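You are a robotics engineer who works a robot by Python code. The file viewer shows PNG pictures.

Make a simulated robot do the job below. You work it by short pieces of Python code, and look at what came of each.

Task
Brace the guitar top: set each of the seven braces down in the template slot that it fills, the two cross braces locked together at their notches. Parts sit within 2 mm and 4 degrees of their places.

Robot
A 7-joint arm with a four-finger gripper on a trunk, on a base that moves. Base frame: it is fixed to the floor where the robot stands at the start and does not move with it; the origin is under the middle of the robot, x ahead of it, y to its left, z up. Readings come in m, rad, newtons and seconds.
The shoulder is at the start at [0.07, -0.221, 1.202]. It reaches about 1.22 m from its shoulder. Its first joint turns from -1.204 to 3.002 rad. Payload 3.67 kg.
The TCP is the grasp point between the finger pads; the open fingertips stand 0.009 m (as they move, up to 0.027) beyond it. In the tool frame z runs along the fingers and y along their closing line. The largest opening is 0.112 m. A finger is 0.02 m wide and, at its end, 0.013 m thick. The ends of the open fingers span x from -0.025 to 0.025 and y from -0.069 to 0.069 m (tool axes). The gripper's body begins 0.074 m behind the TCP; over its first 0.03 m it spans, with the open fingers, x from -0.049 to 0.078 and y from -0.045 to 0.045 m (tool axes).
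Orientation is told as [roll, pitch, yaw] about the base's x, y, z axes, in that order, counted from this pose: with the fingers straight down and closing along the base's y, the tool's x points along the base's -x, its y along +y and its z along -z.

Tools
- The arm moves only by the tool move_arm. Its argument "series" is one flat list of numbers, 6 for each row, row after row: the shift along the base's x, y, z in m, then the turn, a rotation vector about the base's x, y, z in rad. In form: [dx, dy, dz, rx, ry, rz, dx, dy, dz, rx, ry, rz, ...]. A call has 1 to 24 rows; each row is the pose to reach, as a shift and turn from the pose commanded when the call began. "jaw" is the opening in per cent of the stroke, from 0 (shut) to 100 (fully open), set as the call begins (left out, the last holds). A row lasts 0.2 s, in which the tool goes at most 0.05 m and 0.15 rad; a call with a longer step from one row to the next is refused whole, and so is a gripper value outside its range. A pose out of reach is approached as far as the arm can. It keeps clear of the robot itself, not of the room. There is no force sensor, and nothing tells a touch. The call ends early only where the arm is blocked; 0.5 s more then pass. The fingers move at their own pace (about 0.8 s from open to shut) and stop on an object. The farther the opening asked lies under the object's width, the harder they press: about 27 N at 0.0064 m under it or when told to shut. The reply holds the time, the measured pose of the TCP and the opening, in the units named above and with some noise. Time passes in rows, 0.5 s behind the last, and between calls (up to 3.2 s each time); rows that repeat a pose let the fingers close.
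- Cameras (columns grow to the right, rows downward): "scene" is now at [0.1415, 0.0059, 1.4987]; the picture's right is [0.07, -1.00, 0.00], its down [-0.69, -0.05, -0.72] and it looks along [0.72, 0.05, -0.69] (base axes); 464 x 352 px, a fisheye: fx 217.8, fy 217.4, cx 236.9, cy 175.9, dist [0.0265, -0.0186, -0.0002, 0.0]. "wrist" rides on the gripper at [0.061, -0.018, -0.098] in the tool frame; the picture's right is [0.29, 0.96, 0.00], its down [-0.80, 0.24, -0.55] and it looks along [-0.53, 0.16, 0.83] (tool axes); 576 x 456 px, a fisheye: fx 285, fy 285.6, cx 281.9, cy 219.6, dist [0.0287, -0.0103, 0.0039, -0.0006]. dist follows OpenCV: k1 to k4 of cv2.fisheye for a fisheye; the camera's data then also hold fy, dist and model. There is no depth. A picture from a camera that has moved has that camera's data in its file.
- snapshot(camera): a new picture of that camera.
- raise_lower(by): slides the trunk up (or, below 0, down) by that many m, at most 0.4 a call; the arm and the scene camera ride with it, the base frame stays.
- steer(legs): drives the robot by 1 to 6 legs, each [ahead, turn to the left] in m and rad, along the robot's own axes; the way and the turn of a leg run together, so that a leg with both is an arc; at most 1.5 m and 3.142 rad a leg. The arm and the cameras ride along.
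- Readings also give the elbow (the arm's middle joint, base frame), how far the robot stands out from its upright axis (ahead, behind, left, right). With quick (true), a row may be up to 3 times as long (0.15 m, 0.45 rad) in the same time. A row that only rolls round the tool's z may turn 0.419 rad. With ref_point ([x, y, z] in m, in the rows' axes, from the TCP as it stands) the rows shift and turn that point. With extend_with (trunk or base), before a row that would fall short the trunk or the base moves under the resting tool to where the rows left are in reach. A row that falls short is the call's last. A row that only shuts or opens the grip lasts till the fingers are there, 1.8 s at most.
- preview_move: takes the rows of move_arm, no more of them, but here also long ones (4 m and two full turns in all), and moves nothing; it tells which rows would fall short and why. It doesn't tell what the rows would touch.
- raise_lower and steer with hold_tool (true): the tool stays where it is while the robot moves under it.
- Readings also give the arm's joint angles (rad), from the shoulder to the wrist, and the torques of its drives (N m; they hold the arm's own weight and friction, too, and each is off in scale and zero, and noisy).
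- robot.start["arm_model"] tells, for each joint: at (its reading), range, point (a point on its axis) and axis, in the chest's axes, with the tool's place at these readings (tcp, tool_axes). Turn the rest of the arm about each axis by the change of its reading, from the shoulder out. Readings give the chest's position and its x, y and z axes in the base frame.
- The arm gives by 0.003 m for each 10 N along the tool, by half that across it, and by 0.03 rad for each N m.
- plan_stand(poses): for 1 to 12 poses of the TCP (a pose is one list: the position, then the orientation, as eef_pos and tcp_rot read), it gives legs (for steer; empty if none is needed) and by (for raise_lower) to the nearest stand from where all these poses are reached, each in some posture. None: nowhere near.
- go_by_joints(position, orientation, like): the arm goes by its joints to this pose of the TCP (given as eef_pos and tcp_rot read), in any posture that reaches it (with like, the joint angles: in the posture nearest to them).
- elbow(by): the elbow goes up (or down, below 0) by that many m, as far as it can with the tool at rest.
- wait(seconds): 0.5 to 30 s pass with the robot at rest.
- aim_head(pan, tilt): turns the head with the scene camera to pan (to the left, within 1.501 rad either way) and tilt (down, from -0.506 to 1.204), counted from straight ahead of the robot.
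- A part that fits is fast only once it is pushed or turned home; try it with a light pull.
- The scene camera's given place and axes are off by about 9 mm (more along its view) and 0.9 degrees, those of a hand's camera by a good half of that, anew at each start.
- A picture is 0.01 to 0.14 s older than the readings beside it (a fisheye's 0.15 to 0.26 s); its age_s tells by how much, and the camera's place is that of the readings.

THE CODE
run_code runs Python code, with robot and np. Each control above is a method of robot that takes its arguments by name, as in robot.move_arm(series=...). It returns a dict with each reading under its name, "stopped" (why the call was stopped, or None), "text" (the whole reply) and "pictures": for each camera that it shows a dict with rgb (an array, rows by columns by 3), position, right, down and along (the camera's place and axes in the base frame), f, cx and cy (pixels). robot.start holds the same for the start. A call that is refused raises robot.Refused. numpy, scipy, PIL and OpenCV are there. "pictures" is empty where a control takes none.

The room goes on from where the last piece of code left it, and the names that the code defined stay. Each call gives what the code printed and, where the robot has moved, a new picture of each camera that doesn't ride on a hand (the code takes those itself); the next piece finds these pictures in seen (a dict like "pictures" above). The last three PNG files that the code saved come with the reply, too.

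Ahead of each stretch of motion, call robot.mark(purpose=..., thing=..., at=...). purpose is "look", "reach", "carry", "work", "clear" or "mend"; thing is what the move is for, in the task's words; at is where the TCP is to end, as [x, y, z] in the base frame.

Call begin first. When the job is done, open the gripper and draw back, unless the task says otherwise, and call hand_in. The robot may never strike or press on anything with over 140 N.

Request:
begin()

```text
The code runs in /workdir/runs/start0.
time_s: 0.0
eef_pos: [0.4015, 0.3572, 1.1714]
tcp_rot: [0.0, 0.0, -0.001]
opening: 0.1122
joint angles: [2.019, -0.154, 1.625, 1.759, 2.004, 1.473, -1.237]
joint torques: [41.12, 12.0, 13.92, -5.64, 0.03, -0.38, -0.46]
elbow: [0.5265, -0.1068, 1.4235]
trunk travel left (down, up): [-0.65, 0.19]
robot x, y, heading: [0.0023, -0.0013, -0.004]
stands out: [0.619, 0.28, 0.436, 0.3]
chest position: [0.0016, 0.0, 1.2032]
chest axes: [[1.0, 0.0, -0.0002], [0.0, 1.0, 0.0], [0.0002, 0.0, 1.0]]
head pan, tilt: [0.066, 0.766]
at 0 s; pictures: scene
```

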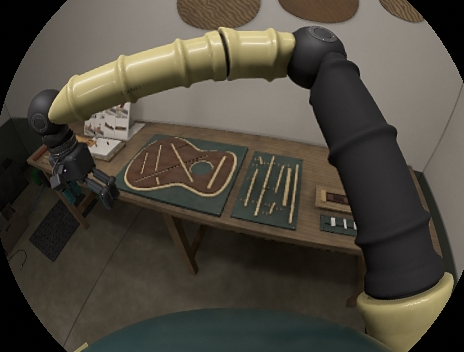

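```python
import cv2, os
from PIL import Image
print(robot.start.keys())
for k,v in robot.start.items():
    if k!='pictures': print(k, v)
p=robot.start['pictures']['scene']
print({k:v for k,v in p.items() if k!='rgb'})
im=Image.fromarray(p['rgb'])
im.crop((90,100,380,260)).resize((290*5,160*5),Image.BICUBIC).save('a.png')
w=robot.snapshot(camera='wrist')
print(w.keys())
pw=w['pictures']['wrist']
print({k:v for k,v in pw.items() if k!='rgb'})
Image.fromarray(pw['rgb']).resize((1152,912),Image.BICUBIC).save('b.png')
```

```text
dict_keys(['stopped', 'text', 'time_s', 'eef_pos', 'tcp_rot', 'opening', 'joint angles', 'joint torques', 'elbow', 'trunk travel left (down, up)', 'robot x, y, heading', 'stands out', 'chest position', 'chest axes', 'head pan, tilt', 'pictures', 'arm_model'])
stopped None
text time_s: 0.0
eef_pos: [0.4015, 0.3572, 1.1714]
tcp_rot: [0.0, 0.0, -0.001]
opening: 0.1122
joint angles: [2.019, -0.154, 1.625, 1.759, 2.004, 1.473, -1.237]
joint torques: [41.12, 12.0, 13.92, -5.64, 0.03, -0.38, -0.46]
elbow: [0.5265, -0.1068, 1.4235]
trunk travel left (down, up): [-0.65, 0.19]
robot x, y, heading: [0.0023, -0.0013, -0.004]
stands out: [0.619, 0.28, 0.436, 0.3]
chest position: [0.0016, 0.0, 1.2032]
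chest axes: [[1.0, 0.0, -0.0002], [0.0, 1.0, 0.0], [0.0002, 0.0, 1.0]]
head pan, tilt: [0.066, 0.766]
time_s 0.0
eef_pos [0.4015, 0.3572, 1.1714]
tcp_rot [0.0, 0.0, -0.001]
opening 0.1122
joint angles [2.019, -0.154, 1.625, 1.759, 2.004, 1.473, -1.237]
joint torques [41.12, 12.0, 13.92, -5.64, 0.03, -0.38, -0.46]
elbow [0.5265, -0.1068, 1.4235]
trunk travel left (down, up) [-0.65, 0.19]
robot x, y, heading [0.0023, -0.0013, -0.004]
stands out [0.619, 0.28, 0.436, 0.3]
chest position [0.0016, 0.0, 1.2032]
chest axes [[1.0, 0.0, -0.0002], [0.0, 1.0, 0.0], [0.0002, 0.0, 1.0]]
head pan, tilt [0.066, 0.766]
arm_model {'at': [2.02004, -0.15289, 1.62438, 1.75964, 2.00399, 1.47236, -1.23779], 'range': [[-1.15192, 2.96706], [-0.40143, 2.56563], [-2.56563, 2.56563], [0.03491, 2.51327], [-2.86234, 2.86234], [-2.00713, 2.00713], [-3.00197, 3.00197]], 'point': [[0.0698, -0.1362, 0.0001], [0.0698, -0.2215, 0.0001], [0.2087, -0.1977, 0.0671], [0.5269, -0.1062, 0.2227], [0.5079, 0.0505, 0.223], [0.402, 0.3576, 0.191], [0.402, 0.3576, 0.136]], 'axis': [[0.0, -1.0, 0.0], [0.4344, 0.0, -0.9007], [0.8902, 0.1522, 0.4294], [-0.4265, -0.053, 0.903], [-0.3245, 0.9408, -0.098], [-0.9453, -0.3261, -0.0007], [0.0006, 0.0004, -1.0]], 'slides': [False, False, False, False, False, False, False], 'tcp': [0.4021, 0.3577, -0.0305], 'tool_axes': [[-1.0, 0.0008, -0.0006], [0.0008, 1.0, 0.0004], [0.0006, 0.0004, -1.0]]}
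{'position': array([0.1415, 0.0059, 1.4987]), 'right': array([ 0.0654, -0.9979,  0.    ]), 'down': array([-0.6919, -0.0453, -0.7206]), 'along': array([ 0.719 ,  0.0472, -0.6934]), 'f': 217.8, 'cx': 236.9, 'cy': 175.9, 'fy': 217.4, 'dist': array([ 0.0265, -0.0186, -0.0002,  0.    ]), 'model': 'fisheye', 'age_s': 0.19}
dict_keys(['stopped', 'text', 'taken', 'pictures'])
{'position': array([0.3407, 0.339 , 1.2705]), 'right': array([-2.872e-01,  9.578e-01, -7.000e-04]), 'down': array([0.7971, 0.2394, 0.5544]), 'along': array([ 0.5311,  0.1586, -0.8323]), 'f': 285.0, 'cx': 281.9, 'cy': 219.6, 'fy': 285.6, 'dist': array([ 0.0287, -0.0103,  0.0039, -0.0006]), 'model': 'fisheye', 'age_s': 0.171}
at 0 s; pictures: a.png, b.png
```

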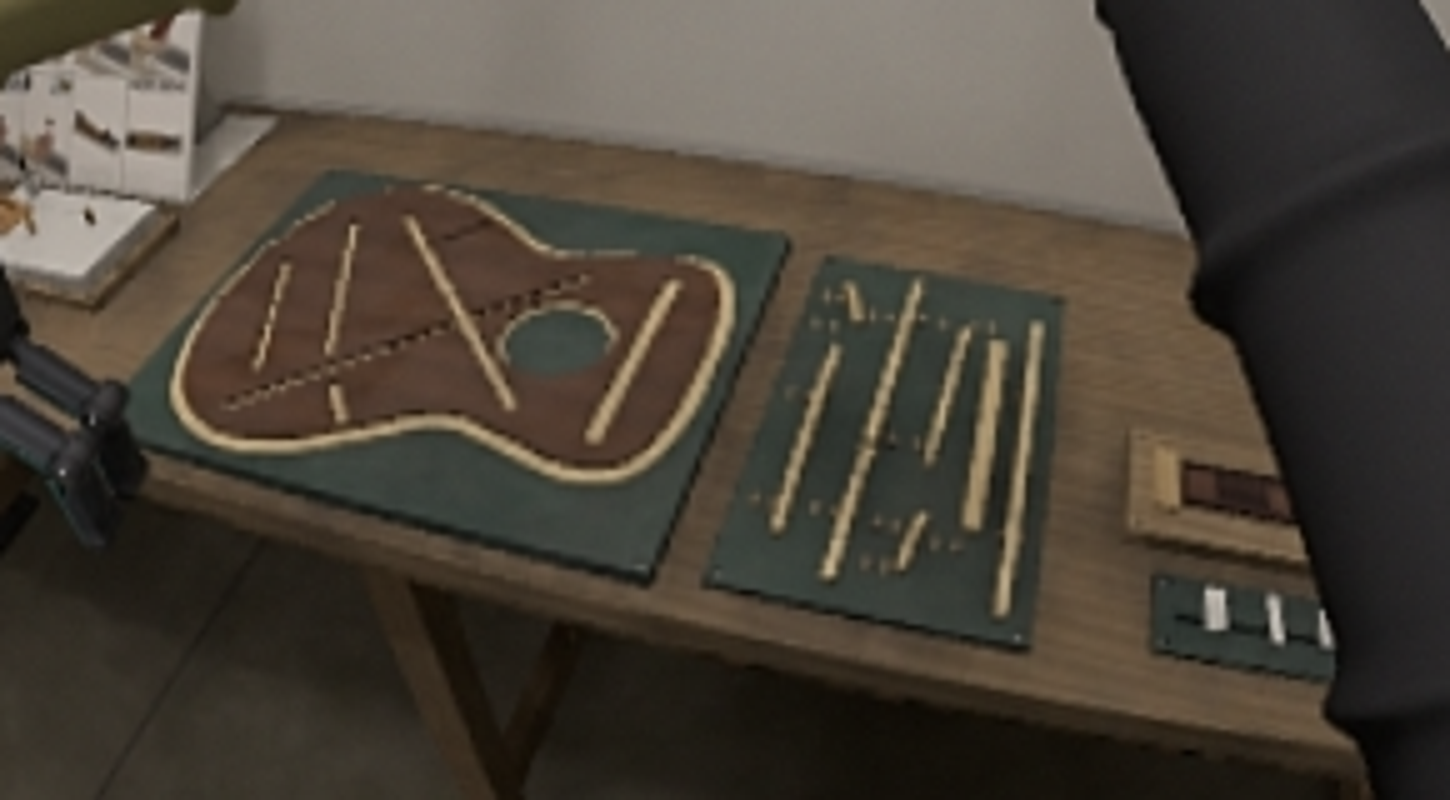

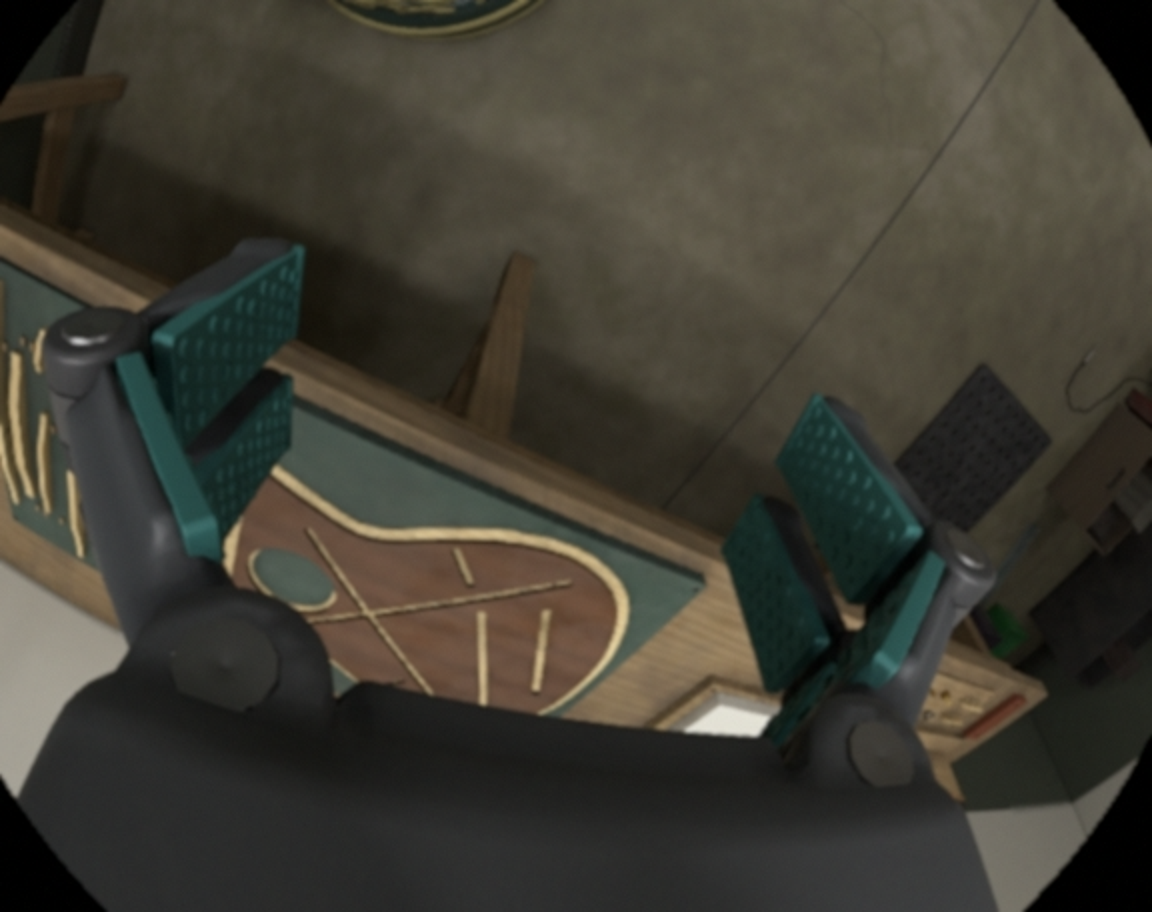

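```python
from scipy.spatial.transform import Rotation as Rot
from scipy.optimize import least_squares
def unproj(p,uv):
    uv=np.atleast_2d(np.array(uv,float))
    x=(uv[:,0]-p['cx'])/p['f']; y=(uv[:,1]-p['cy'])/p['fy']
    td=np.hypot(x,y); th=td.copy(); k=p['dist']
    for i in range(12):
        t2=th*th
        f=th*(1+k[0]*t2+k[1]*t2**2+k[2]*t2**3+k[3]*t2**4)-td
        df=1+3*k[0]*t2+5*k[1]*t2**2+7*k[2]*t2**3+9*k[3]*t2**4
        th-=f/df
    s=np.sin(th)/np.maximum(td,1e-9)
    d=np.stack([x*s,y*s,np.cos(th)],1)
    M=np.stack([p['right'],p['down'],p['along']],0)
    return d@M
def proj(p,P):
    P=np.array(P,float); sh=P.shape[:-1]; P=P.reshape(-1,3)
    M=np.stack([p['right'],p['down'],p['along']],0)
    c=(P-p['position'])@M.T
    r=np.hypot(c[:,0],c[:,1]); th=np.arctan2(r,c[:,2]); k=p['dist']; t2=th*th
    td=th*(1+k[0]*t2+k[1]*t2**2+k[2]*t2**3+k[3]*t2**4)
    s=td/np.maximum(r,1e-12)
    return np.stack([p['cx']+p['f']*c[:,0]*s,p['cy']+p['fy']*c[:,1]*s],1).reshape(sh+(2,))
def onz(p,uv,z):
    d=unproj(p,uv); t=(z-p['position'][2])/d[:,2]
    return p['position']+d*t[:,None]
def tri(obs):
    A=np.zeros((3,3));b=np.zeros(3)
    for p,uv in obs:
        d=unproj(p,uv)[0]; Q=np.eye(3)-np.outer(d,d); A+=Q; b+=Q@p['position']
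    X=np.linalg.solve(A,b)
    return X,[np.round(proj(p,X)-np.array(uv),1) for p,uv in obs]
def snap(cam,n=4):
    ps=[robot.snapshot(camera=cam)['pictures'][cam] for i in range(n)]
    p=dict(ps[-1]); p['rgb']=np.mean([q['rgb'].astype(np.float32) for q in ps],0)
    for k in ['position','right','down','along']:
        p[k]=np.mean([q[k] for q in ps],0)
    p['spread']=np.std([q['position'] for q in ps],0)
    return p
def ortho(p,z,x0,x1,y0,y1,res=0.001,interp=cv2.INTER_CUBIC):
    xs=np.arange(x1,x0,-res); ys=np.arange(y1,y0,-res)
    X,Y=np.meshgrid(xs,ys,indexing='ij')
    uv=proj(p,np.stack([X,Y,np.full_like(X,z)],-1)).astype(np.float32)
    return cv2.remap(p['rgb'].astype(np.float32),uv[...,0],uv[...,1],interp)
def save(a,name,gain=1.0):
    Image.fromarray(np.clip(a*gain,0,255).astype(np.uint8)).save(name)
S0=snap('scene',8); W0=snap('wrist',8)
print(S0['spread'],W0['spread'])
def sc(u,v): return (90+(u+.5)/5-.5,100+(v+.5)/5-.5)
def wr(u,v): return ((u+.5)/2-.5,(v+.5)/2-.5)
for a,b in [((513,408),(309,529)),((222,408),(571,582)),((342,421),(458,549)),((259,369),(546,610)),((287,264),(535,691)),((468,325),(368,613))]:
    print(tri([(S0,sc(*a)),(W0,wr(*b))]))
save(cv2.resize(S0['rgb'][100:260,90:380],None,fx=5,fy=5,interpolation=cv2.INTER_CUBIC),'a.png',1.4)
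```

```text
[0.00000000e+00 8.67361738e-19 2.22044605e-16] [0. 0. 0.]
(array([0.71220784, 0.21522027, 0.91920915]), [array([-0.2, -1.8]), array([ 0.5, -4. ])])
(array([0.67568675, 0.44527577, 0.94132672]), [array([-0.3, -2.2]), array([ 0.1, -5.2])])
(array([0.68780694, 0.34891705, 0.92087867]), [array([-0.2, -2. ]), array([ 0.5, -4.6])])
(array([0.73038387, 0.43792064, 0.93132585]), [array([-0.4, -1.9]), array([-0.2, -4.5])])
(array([0.85208383, 0.45827922, 0.94382111]), [array([-0.7, -1.6]), array([-0.8, -3.6])])
(array([0.80539312, 0.27579225, 0.92162946]), [array([-0.5, -2. ]), array([-0.1, -4.4])])
at 0 s; pictures: a.png
```

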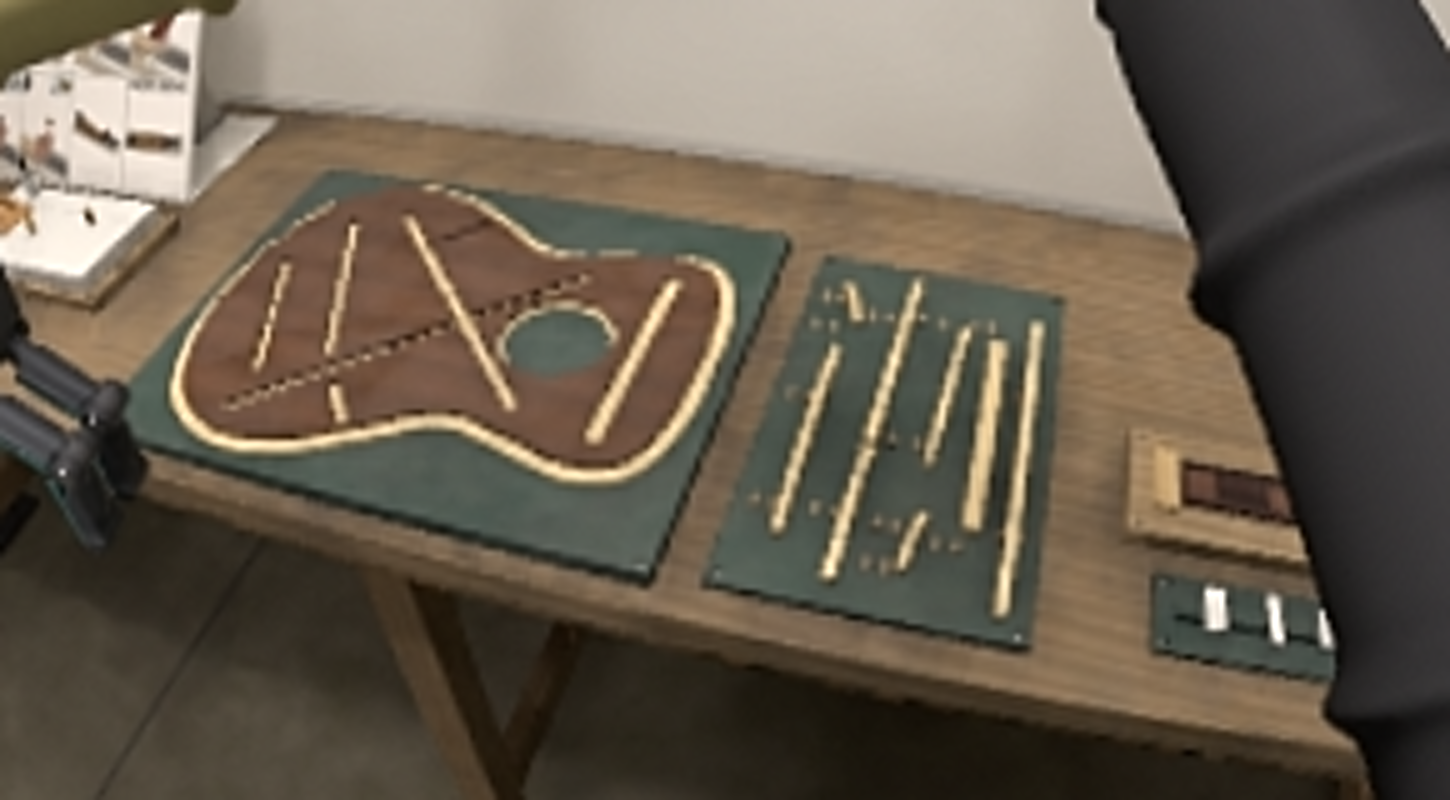

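```python
a=robot.snapshot(camera='wrist')['pictures']['wrist']['rgb'].astype(float); b=robot.snapshot(camera='wrist')['pictures']['wrist']['rgb'].astype(float)
print(np.abs(a-b).mean())
def grid(img,x0,x1,y0,y1,res,step=0.05):
    img=np.ascontiguousarray(np.clip(img,0,255).astype(np.uint8))
    for x in np.arange(np.ceil(x0/step)*step,x1,step):
        r=int(round((x1-x)/res)); cv2.line(img,(0,r),(12,r),(255,255,0),1); cv2.putText(img,'%.2f'%x,(14,r+4),0,0.4,(255,255,0),1)
    for y in np.arange(np.ceil(y0/step)*step,y1,step):
        c=int(round((y1-y)/res)); cv2.line(img,(c,0),(c,12),(255,255,0),1); cv2.putText(img,'%.2f'%y,(c-14,24),0,0.4,(255,255,0),1)
    return img
B=(0.5,1.15,-0.35,0.65)
save(grid(ortho(S0,0.92,*B,res=0.0007)*1.4,*B,0.0007),'a.png')
save(grid(ortho(W0,0.92,*B,res=0.0007)*1.4,*B,0.0007),'b.png')
```

```text
3.8307215521442495
at 0 s; pictures: a.png, b.png
```

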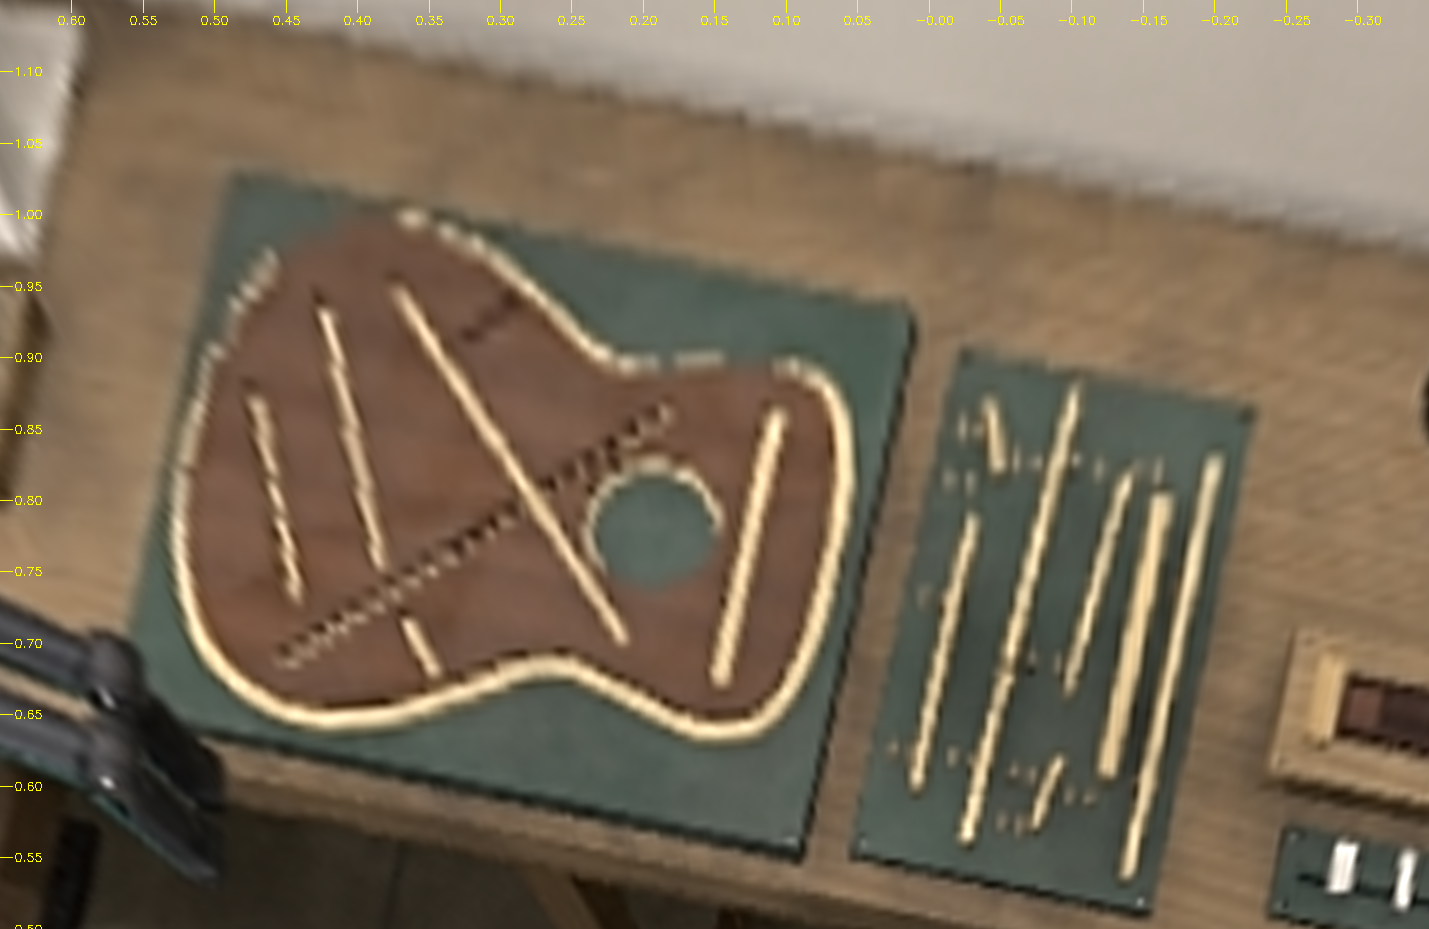

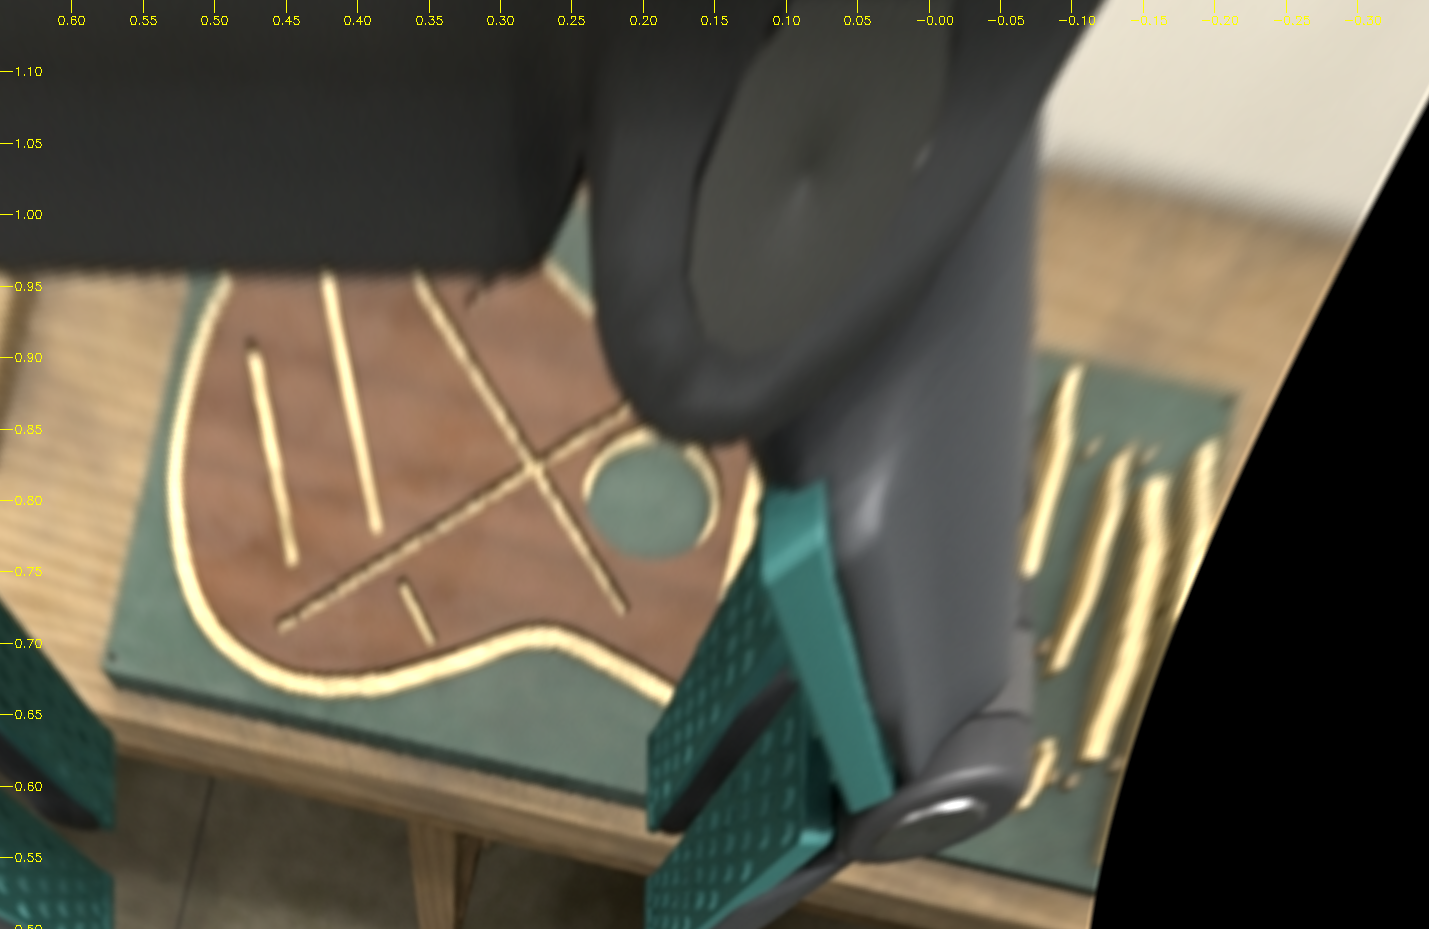

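```python
d=np.deg2rad
poses=[[0.845,-0.045,0.95,0,0,d(10)],[0.595,-0.085,0.95,0,0,d(-20)],[0.68,-0.17,0.95,0,0,d(-12)],[0.72,-0.065,0.95,0,0,d(-12)],
[0.81,0.46,0.95,0,0,d(12)],[0.85,0.405,0.95,0,0,d(12)],[0.775,0.32,0.95,0,0,d(123)],[0.825,0.29,0.95,0,0,d(33)],[0.93,0.305,0.95,0,0,d(-47)],[0.70,0.357,0.95,0,0,d(30)],[0.77,0.125,0.95,0,0,d(-12)],[0.85,0.46,1.08,0,0,d(12)]]
print(robot.plan_stand(poses=poses)['text'])
AM=robot.start['arm_model']
def fk(q):
    R=np.eye(3);t=np.zeros(3);pts=[];axs=[]
    for i in range(7):
        p=np.array(AM['point'][i]);a=np.array(AM['axis'][i]);a=a/np.linalg.norm(a)
        pts.append(R@p+t);axs.append(R@a)
        Ri=Rot.from_rotvec(a*(q[i]-AM['at'][i])).as_matrix()
        t=t+R@(p-Ri@p);R=R@Ri
    return R@np.array(AM['tcp'])+t, R@np.array(AM['tool_axes']).T, np.array(pts), np.array(axs)
R0=np.diag([-1.,1,-1])
def Rtool(rpy): return Rot.from_euler('xyz',rpy).as_matrix()@R0
rg=np.array(AM['range'])
def ik(P,R,q0,base=(0,0,0),cz=1.2032):
    Rb=Rot.from_euler('z',base[2]).as_matrix()
    Pc=Rb.T@(np.array(P)-[base[0],base[1],cz]);Rc=Rb.T@R
    def f(q):
        p,r,_,_=fk(q)
        return np.r_[(p-Pc),0.3*Rot.from_matrix(r@Rc.T).as_rotvec(),0.002*(q-q0)]
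    s=least_squares(f,np.clip(q0,rg[:,0]+.01,rg[:,1]-.01),bounds=(rg[:,0],rg[:,1]))
    return s.x,np.linalg.norm(s.fun[:6])
q0=np.array(AM['at'])
for base in [(0,0,0),(0.13,0,0),(0.15,0.01,0.12)]:
    print(base)
    for p in poses:
        q,e=ik(p[:3],Rtool(p[3:]),q0,base); print(p[:2],np.round(q,2),round(e,4))
```

```text
legs: [[0.0, 0.983], [0.2704, 0.0], [0.0, -0.983]]
by: 0.0
(0, 0, 0)
[0.845, -0.045] [ 1.71  0.45  1.3   1.46  1.72  1.38 -2.34] 0.0
[0.595, -0.085] [ 1.81  0.71  1.23  2.14  1.62  1.32 -1.4 ] 0.0
[0.68, -0.17] [ 1.79  0.82  1.23  1.97  1.64  1.35 -1.81] 0.0
[0.72, -0.065] [ 1.77  0.6   1.25  1.83  1.68  1.33 -1.74] 0.0
[0.81, 0.46] [ 1.53 -0.4   1.57  0.69  1.53  1.48 -2.26] 0.034
[0.85, 0.405] [ 1.53 -0.4   1.57  0.56  1.54  1.51 -2.39] 0.0165
[0.775, 0.32] [ 2.29 -0.4   0.51  1.69  1.45  0.09 -3.  ] 0.1804
[0.825, 0.29] [ 1.65 -0.13  1.35  1.    1.76  1.42 -2.61] 0.0
[0.93, 0.305] [ 1.54 -0.4   1.55  0.31  1.57  1.52 -1.61] 0.0077
[0.7, 0.357] [ 1.69 -0.17  1.35  1.24  1.76  1.38 -2.29] 0.0
[0.77, 0.125] [ 1.73  0.23  1.29  1.5   1.74  1.34 -1.7 ] 0.0
[0.85, 0.46] [ 1.7  -0.4   1.57  0.62  1.67  1.53 -2.33] 0.0544
(0.13, 0, 0)
[0.845, -0.045] [ 1.76  0.57  1.27  1.83  1.68  1.34 -2.09] 0.0
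[0.595, -0.085] [ 1.81  0.75  1.23  2.43  1.56  1.32 -1.15] 0.0
[0.68, -0.17] [ 1.82  0.93  1.22  2.28  1.58  1.36 -1.6 ] 0.0
[0.72, -0.065] [ 1.81  0.68  1.23  2.14  1.63  1.31 -1.5 ] 0.0
[0.81, 0.46] [ 1.67 -0.38  1.34  0.99  1.8   1.4  -2.01] 0.0
[0.85, 0.405] [ 1.67 -0.28  1.34  1.04  1.79  1.4  -2.05] 0.0
[0.775, 0.32] [ 2.36 -0.39  0.69  1.86  1.57  0.26 -3.  ] 0.146
[0.825, 0.29] [ 1.7  -0.03  1.34  1.41  1.74  1.36 -2.31] 0.0
[0.93, 0.305] [ 1.69 -0.14  1.29  1.06  1.83  1.37 -1.17] 0.0
[0.7, 0.357] [ 1.74 -0.14  1.35  1.55  1.74  1.33 -2.01] 0.0
[0.77, 0.125] [ 1.77  0.29  1.28  1.83  1.71  1.3  -1.43] 0.0
[0.85, 0.46] [ 1.72 -0.4   1.57  0.84  1.72  1.61 -2.11] 0.0027
(0.15, 0.01, 0.12)
[0.845, -0.045] [ 1.78  0.76  1.24  1.96  1.65  1.34 -2.03] 0.0
[0.595, -0.085] [ 1.83  0.92  1.2   2.51  1.55  1.35 -1.1 ] 0.0089
[0.68, -0.17] [ 1.81  1.13  1.23  2.39  1.54  1.41 -1.57] 0.0
[0.72, -0.065] [ 1.82  0.86  1.22  2.26  1.59  1.34 -1.44] 0.0
[0.81, 0.46] [ 1.69 -0.2   1.33  1.19  1.78  1.38 -1.88] 0.0
[0.85, 0.405] [ 1.69 -0.09  1.33  1.24  1.77  1.37 -1.93] 0.0
[0.775, 0.32] [ 2.29 -0.21  0.72  1.94  1.57  0.43 -3.  ] 0.1299
[0.825, 0.29] [ 1.72  0.14  1.32  1.57  1.72  1.35 -2.2 ] 0.0
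[0.93, 0.305] [ 1.72  0.05  1.27  1.26  1.81  1.34 -1.05] 0.0
[0.7, 0.357] [ 1.75  0.01  1.33  1.69  1.72  1.32 -1.91] 0.0
[0.77, 0.125] [ 1.79  0.45  1.26  1.96  1.68  1.3  -1.35] 0.0
[0.85, 0.46] [ 1.8  -0.21  1.44  1.05  1.86  1.53 -1.99] 0.0
at 0 s; pictures: scene
```

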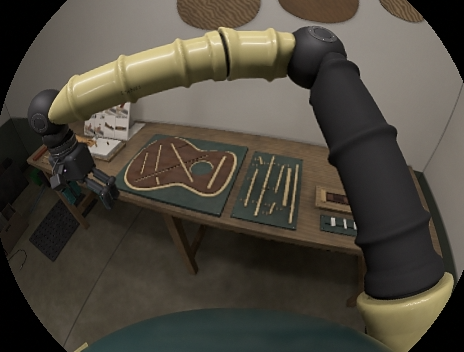

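```python
for p in poses:
    q,e=ik(p[:3],Rtool(p[3:]),q0,(0.12,0.008,0.14)); print(p[:2],np.round(q,2),round(e,4))
robot.mark(purpose='reach',thing='braces and template on the bench',at=[0.468,0.418,1.171])
r=robot.steer(legs=[[0.12,0.14]])
print(r['text'])
S1=snap('scene',12); W1=snap('wrist',12)
save(grid(ortho(S1,0.92,*B,res=0.0007)*1.4,*B,0.0007),'a.png')
save(grid(ortho(W1,0.92,*B,res=0.0007)*1.4,*B,0.0007),'b.png')
print({k:v for k,v in W1.items() if k!='rgb'})
```

```text
[0.845, -0.045] [ 1.78  0.76  1.24  1.89  1.66  1.35 -2.08] 0.0
[0.595, -0.085] [ 1.81  0.95  1.22  2.48  1.53  1.37 -1.14] 0.0
[0.68, -0.17] [ 1.81  1.14  1.23  2.33  1.55  1.41 -1.61] 0.0
[0.72, -0.065] [ 1.81  0.87  1.22  2.2   1.6   1.35 -1.49] 0.0
[0.81, 0.46] [ 1.68 -0.19  1.33  1.12  1.79  1.39 -1.94] 0.0
[0.85, 0.405] [ 1.68 -0.09  1.33  1.17  1.78  1.39 -1.99] 0.0
[0.775, 0.32] [ 2.34 -0.27  0.6   1.91  1.57  0.27 -3.  ] 0.1372
[0.825, 0.29] [ 1.71  0.15  1.32  1.51  1.73  1.36 -2.26] 0.0
[0.93, 0.305] [ 1.71  0.06  1.27  1.18  1.81  1.36 -1.11] 0.0
[0.7, 0.357] [ 1.74  0.03  1.33  1.64  1.73  1.33 -1.96] 0.0
[0.77, 0.125] [ 1.79  0.47  1.25  1.9   1.68  1.3  -1.4 ] 0.0
[0.85, 0.46] [ 1.79 -0.21  1.43  0.97  1.85  1.54 -2.05] 0.0
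time_s: 1.9
eef_pos: [0.4683, 0.4189, 1.1706]
tcp_rot: [0.0, 0.001, 0.141]
opening: 0.1122
joint angles: [2.019, -0.152, 1.625, 1.759, 2.004, 1.471, -1.237]
joint torques: [41.23, 12.08, 13.97, -5.59, 0.06, -0.31, -0.43]
elbow: [0.6578, -0.0239, 1.4247]
trunk travel left (down, up): [-0.65, 0.19]
robot x, y, heading: [0.1209, 0.0089, 0.14]
stands out: [0.619, 0.28, 0.436, 0.3]
chest position: [0.1208, 0.0078, 1.2016]
chest axes: [[0.99, 0.1409, -0.0002], [-0.1409, 0.99, 0.0001], [0.0002, -0.0001, 1.0]]
head pan, tilt: [0.065, 0.766]
{'position': array([0.4108, 0.392 , 1.2699]), 'right': array([-4.198e-01,  9.076e-01,  8.000e-04]), 'down': array([0.756 , 0.3492, 0.5537]), 'along': array([ 0.5023,  0.2331, -0.8327]), 'f': 285.0, 'cx': 281.9, 'cy': 219.6, 'fy': 285.6, 'dist': array([ 0.0287, -0.0103,  0.0039, -0.0006]), 'model': 'fisheye', 'age_s': 0.17, 'spread': array([0.00000000e+00, 5.55111512e-17, 0.00000000e+00])}
at 2 s; pictures: scene, a.png, b.png
```

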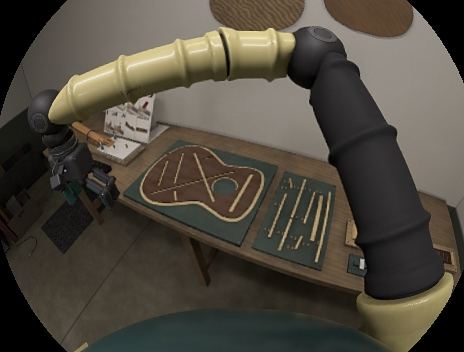

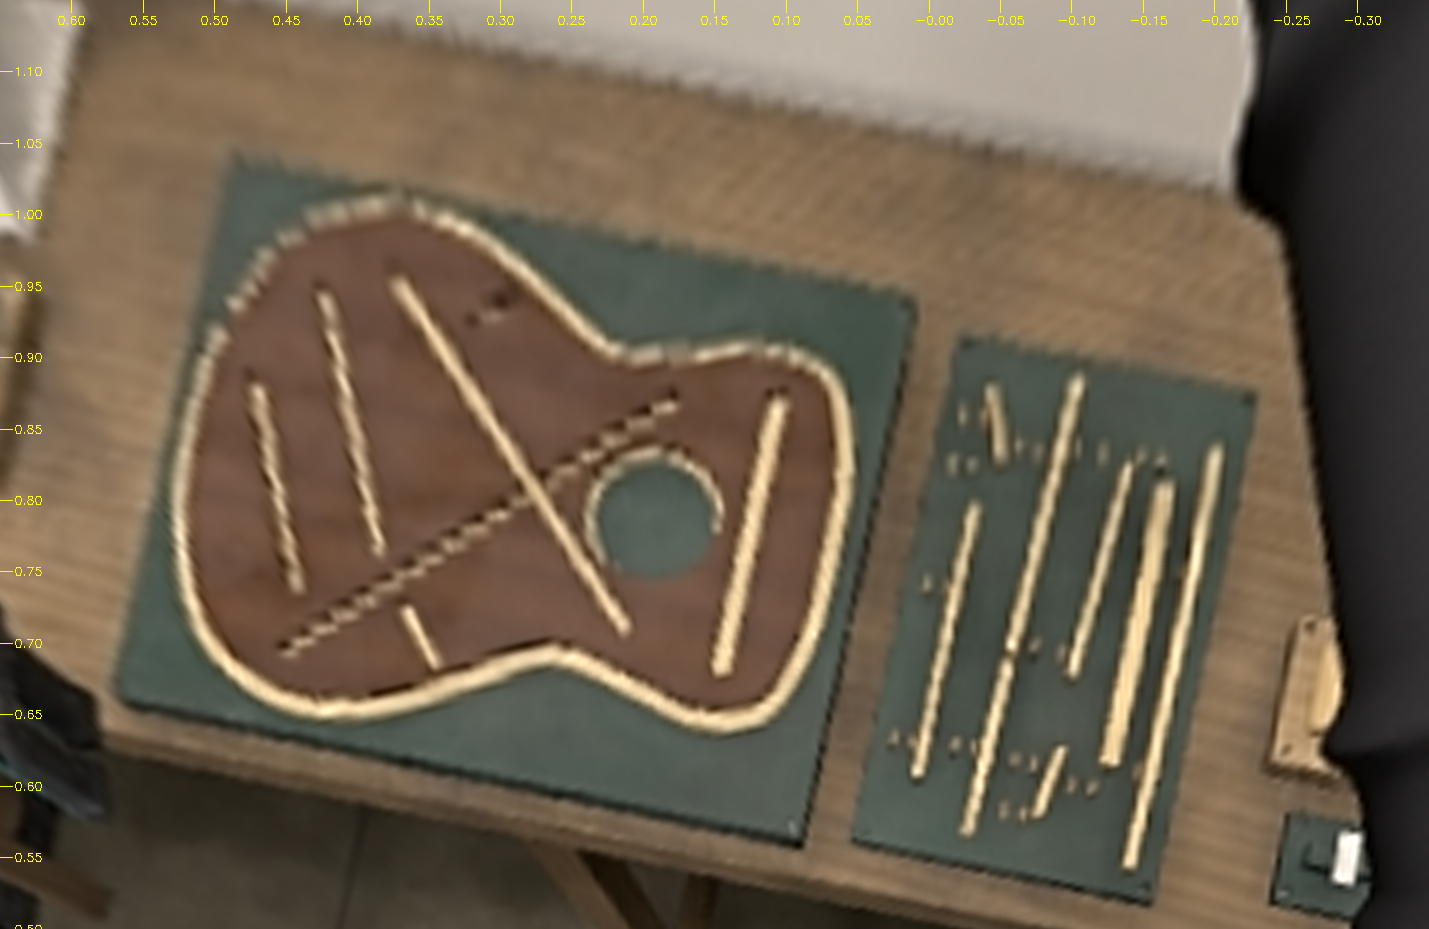

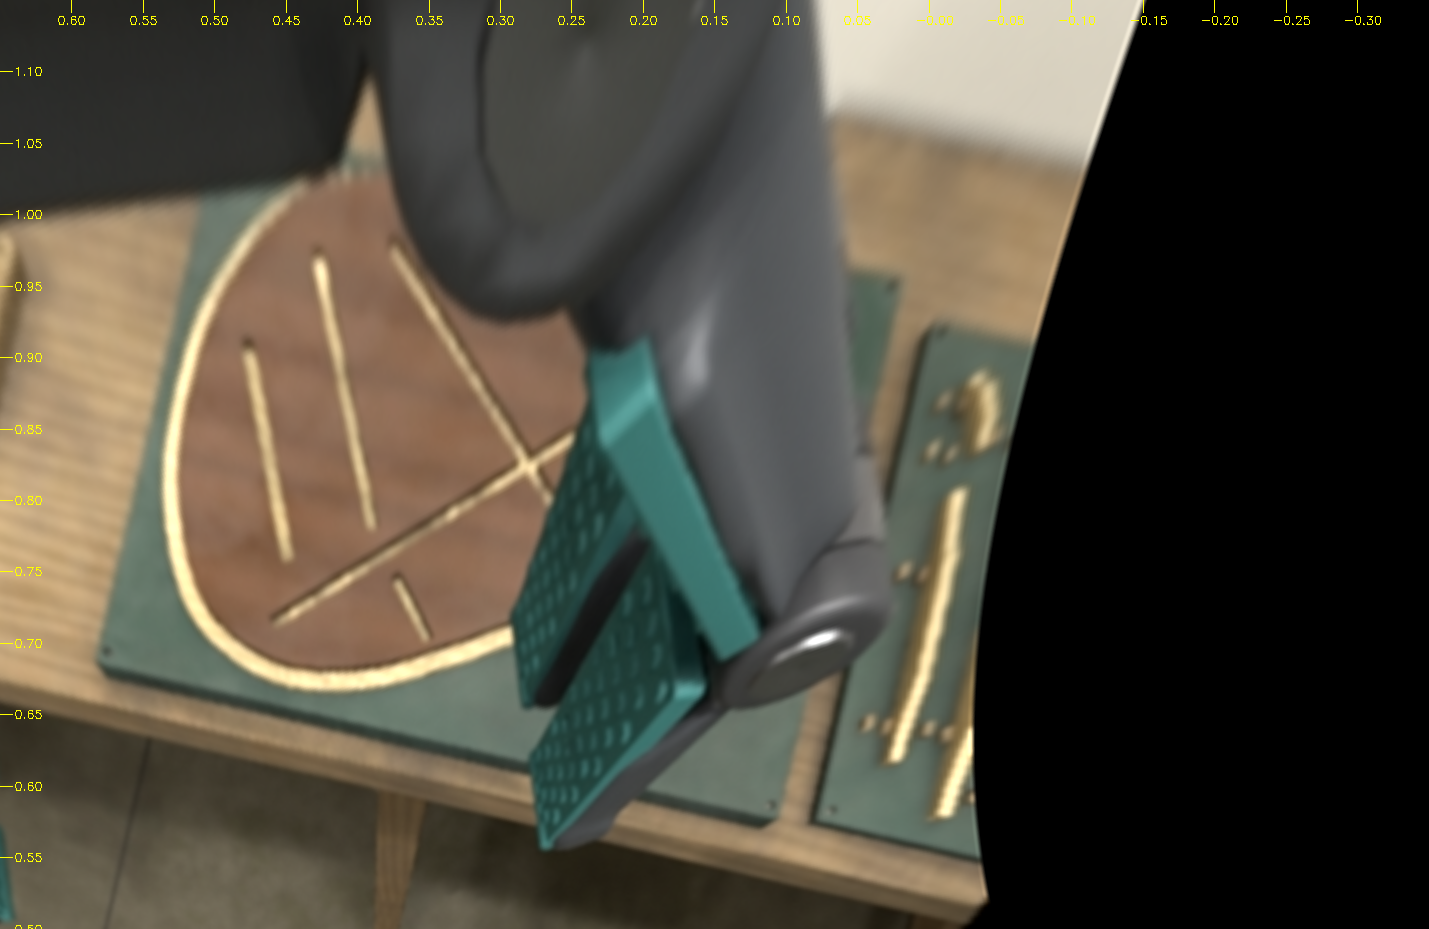

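```python
cmdP=np.array([0.4683,0.4189,1.1708]); cmdR=Rtool([0,0,0.141])
LOG=[]; V={}
def Ry(yaw): return Rtool([0,0,yaw])
def yawof(R): return Rot.from_matrix(R@R0).as_euler('xyz')[2]
cmdYaw=0.141
def plan(wps,vmax=0.045,wmax=0.14,ease=True):
    # wps: list of (x,y,z,yaw) with unwrapped yaw; smooth rows along the polyline
    pts=np.array([np.r_[cmdP,cmdYaw]]+[list(w) for w in wps],float)
    seg=np.maximum(np.linalg.norm(np.diff(pts[:,:3],axis=0),axis=1)/vmax,np.abs(np.diff(pts[:,3]))/wmax)
    s=np.r_[0,np.cumsum(seg)];T=s[-1]
    if ease and T>1.2:
        n=int(np.ceil(T+1.0)); w=np.ones(n); w[0]=0.55; w[-1]=0.45
    else:
        n=max(1,int(np.ceil(T))); w=np.ones(n)
    u=np.cumsum(w)/w.sum()*T
    return np.stack([np.interp(u,s,pts[:,k]) for k in range(4)],1)
def run(rows,jaw=None,show=True):
    global cmdP,cmdR,cmdYaw,last
    rows=np.array(rows,float)
    for i in range(0,len(rows),24):
        ch=rows[i:i+24]; ser=[]
        for w in ch:
            dy=w[3]-cmdYaw
            ser+=list(w[:3]-cmdP)+[0,0,dy]
        kw={} if (jaw is None or i>0) else {'jaw':jaw}
        r=robot.move_arm(series=[float(x) for x in ser],**kw)
        cmdP=ch[-1,:3].copy(); cmdYaw=ch[-1,3]; cmdR=Ry(cmdYaw); last=r
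        LOG.append((cmdP.copy(),cmdYaw,{k:v for k,v in r.items() if k!='pictures'}))
        if r['stopped']: print('STOPPED',r['text']); break
    if show:
        print('cmd',np.round(cmdP,4),round(cmdYaw,4),'meas',r['eef_pos'],r['tcp_rot'],'d(mm)',np.round((np.array(r['eef_pos'])-cmdP)*1000,1),'open',r['opening'])
        print('  q',r['joint angles'],'tau',r['joint torques'],'chest',r['chest position'])
    return r
def go(wps,jaw=None,**k): return run(plan(wps,**k),jaw)
def view(name,n=8):
    p=snap('wrist',n); p['r']={k:v for k,v in last.items() if k!='pictures'}; p['cmdP']=cmdP.copy(); p['cmdYaw']=cmdYaw; V[name]=p; return p
def big(p,name,f=2,gain=1.2): save(cv2.resize(p['rgb'],None,fx=f,fy=f,interpolation=cv2.INTER_CUBIC),name,gain)
robot.mark(purpose='look',thing='template slots',at=[0.75,0.41,1.08])
r=go([(0.75,0.41,1.08,d(-10))])
print(r['text'])
p=view('v1'); big(p,'a.png')
```

```text
cmd [0.75 0.41 1.08] -0.1745 meas [0.7491, 0.4107, 1.0794] [-0.005, 0.004, -0.171] d(mm) [-0.9  0.7 -0.6] open 0.1122
  q [1.855, -0.056, 1.417, 1.389, 1.887, 1.464, -1.424] tau [55.19, 6.5, 13.76, -3.19, 0.05, -0.36, -0.48] chest [0.1206, 0.008, 1.2016]
time_s: 3.9
eef_pos: [0.7491, 0.4107, 1.0794]
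tcp_rot: [-0.005, 0.004, -0.171]
opening: 0.1122
joint angles: [1.855, -0.056, 1.417, 1.389, 1.887, 1.464, -1.424]
joint torques: [55.19, 6.5, 13.76, -3.19, 0.05, -0.36, -0.48]
elbow: [0.704, -0.0678, 1.3402]
joints allow a turn about the tool's z of: [4.712, -1.571]
trunk travel left (down, up): [-0.65, 0.19]
robot x, y, heading: [0.1207, 0.0088, 0.14]
stands out: [0.732, 0.28, 0.391, 0.3]
chest position: [0.1206, 0.008, 1.2016]
chest axes: [[0.99, 0.1409, -0.0002], [-0.1409, 0.99, -0.0001], [0.0001, 0.0001, 1.0]]
head pan, tilt: [0.066, 0.766]
at 4 s; pictures: scene, a.png
```

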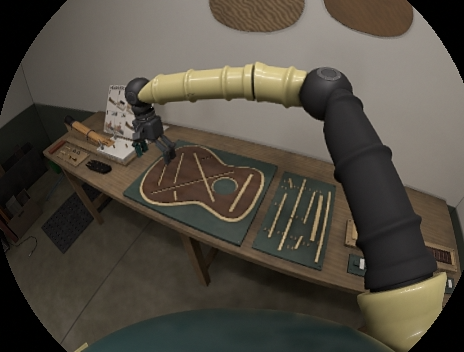

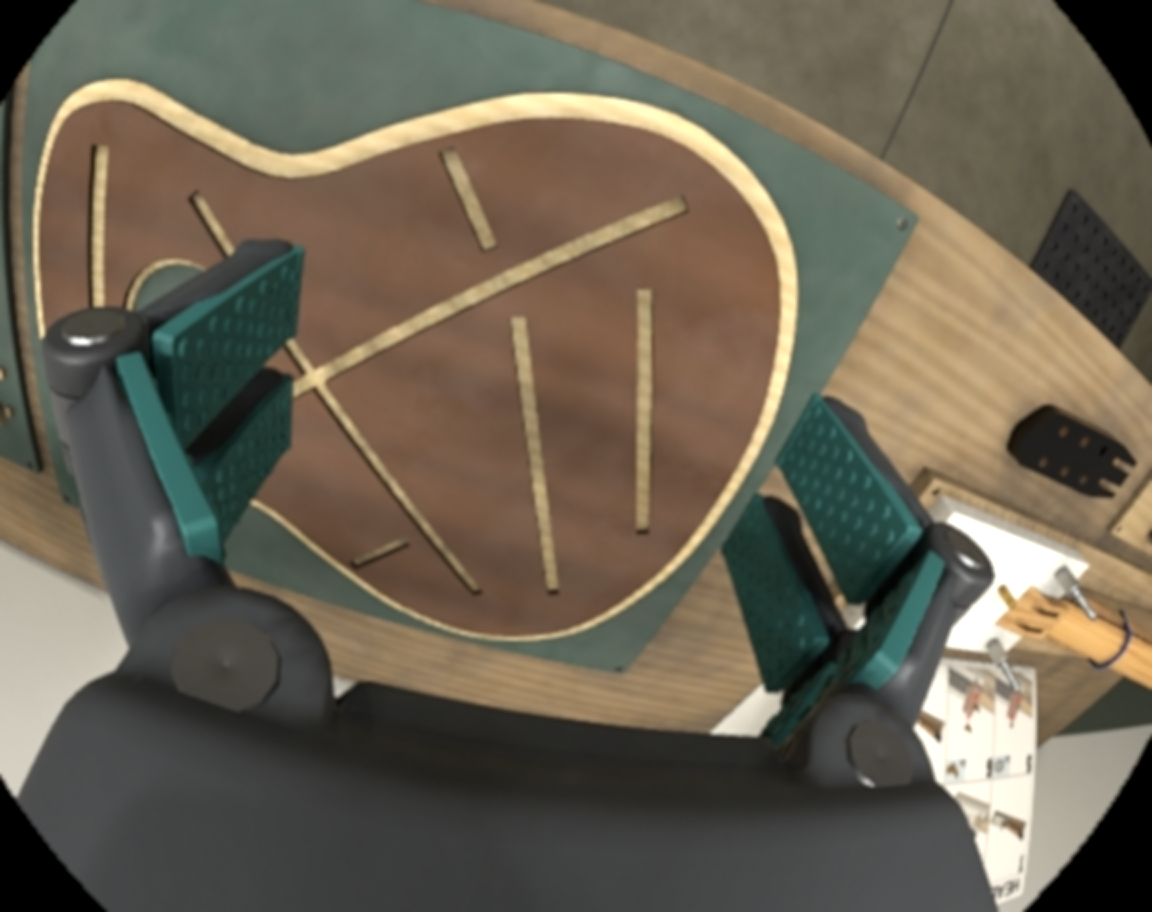

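```python
def o2w(c,r,B,res,z): return np.array([B[1]-r*res,B[3]-c*res,z])
for (c,r_),b in [((287,558),(644,290)),((371,526),(519,318)),((397,577),(489,247)),((429,638),(448,151)),((108,651),(902,223)),((529,467),(315,379))]:
    uv=proj(W1,o2w(c,r_,B,0.0007,0.92))
    print(tri([(W1,uv),(V['v1'],wr(*b))]))
B1=(0.62,1.0,0.05,0.58)
save(grid(ortho(V['v1'],0.94,*B1,res=0.0004)*1.2,*B1,0.0004),'a.png')
```

```text
(array([0.77050684, 0.45131318, 0.90896201]), [array([0.2, 0.1]), array([-0.4, -0.1])])
(array([0.79335862, 0.39094029, 0.90904866]), [array([0.4, 0.1]), array([-0.7, -0. ])])
(array([0.75870074, 0.37248586, 0.90666441]), [array([0.6, 0.2]), array([-1.2,  0. ])])
(array([0.71328694, 0.34957604, 0.90781001]), [array([0.8, 0.2]), array([-1.4,  0.1])])
(array([0.70891611, 0.58421659, 0.90246418]), [array([0.2, 0.3]), array([-0.5, -0.2])])
(array([0.84495507, 0.27420529, 0.90114891]), [array([ 0.3, -0. ]), array([-0.4,  0.1])])
at 4 s; pictures: a.png
```

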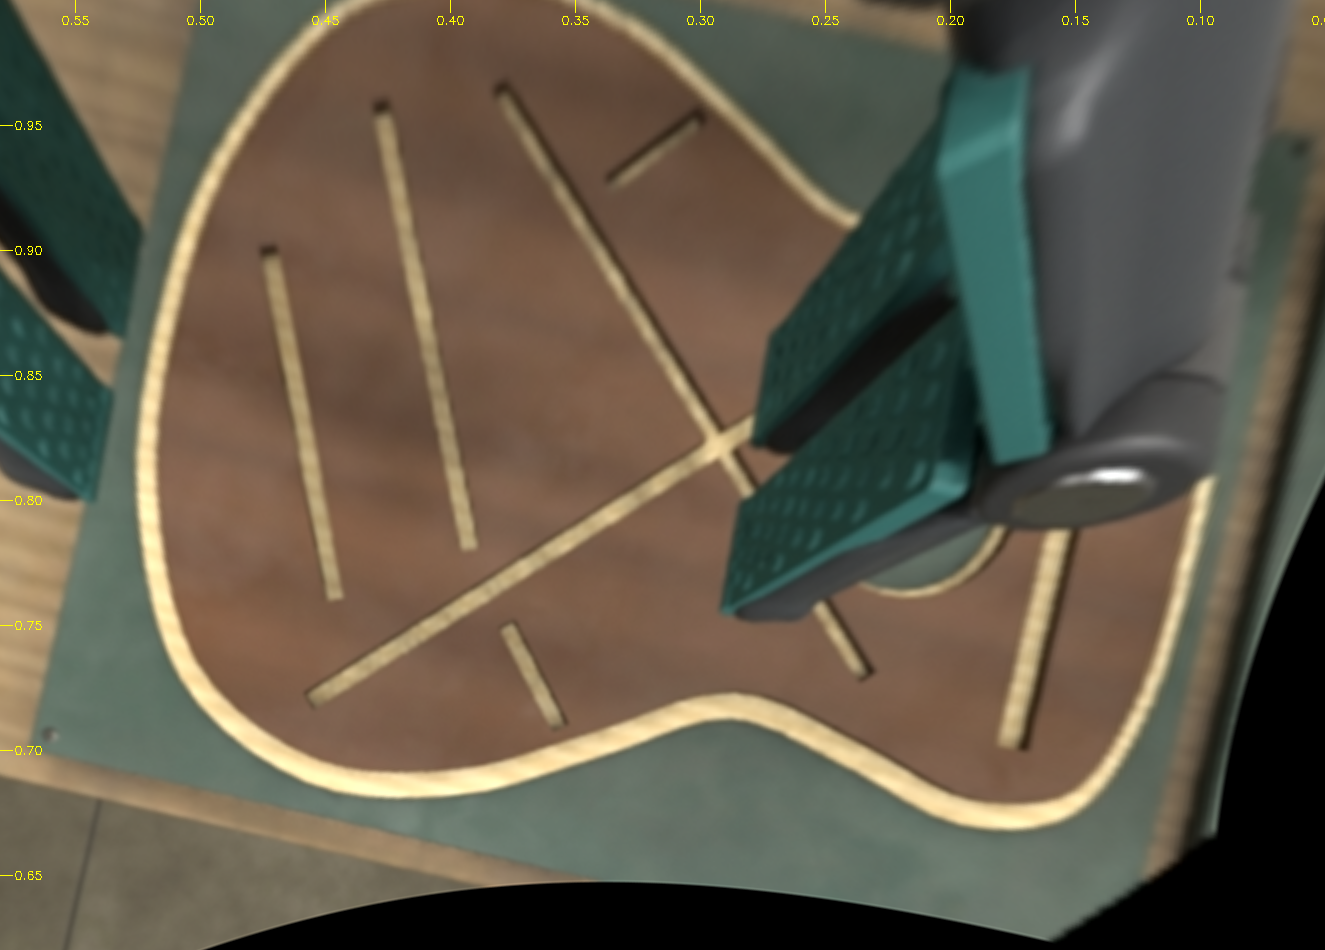

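```python
robot.mark(purpose='look',thing='template slots',at=[0.84,0.30,1.05])
r=go([(0.84,0.30,1.05,d(-75))])
p=view('v2'); big(p,'a.png')
robot.mark(purpose='look',thing='braces and template slots',at=[0.80,0.09,1.05])
r=go([(0.80,0.09,1.05,d(-135))])
p=view('v3'); big(p,'b.png')
```

```text
cmd [0.84 0.3  1.05] -1.309 meas [0.8399, 0.2998, 1.0497] [0.001, 0.003, -1.31] d(mm) [-0.1 -0.2 -0.3] open 0.1122
  q [1.895, 0.12, 1.267, 1.445, 1.93, 1.361, -0.452] tau [56.97, 3.62, 14.35, -4.92, 0.13, -0.29, -0.61] chest [0.1206, 0.0077, 1.2016]
cmd [0.8  0.09 1.05] -2.3562 meas [0.8001, 0.0904, 1.0487] [0.0, 0.004, -2.359] d(mm) [ 0.1  0.4 -1.3] open 0.1122
  q [2.08, 0.478, 1.08, 1.876, 1.948, 1.229, 0.579] tau [50.13, -2.78, 13.28, -5.78, 0.13, -0.3, -0.54] chest [0.1199, 0.0072, 1.2034]
at 8 s; pictures: scene, a.png, b.png
```

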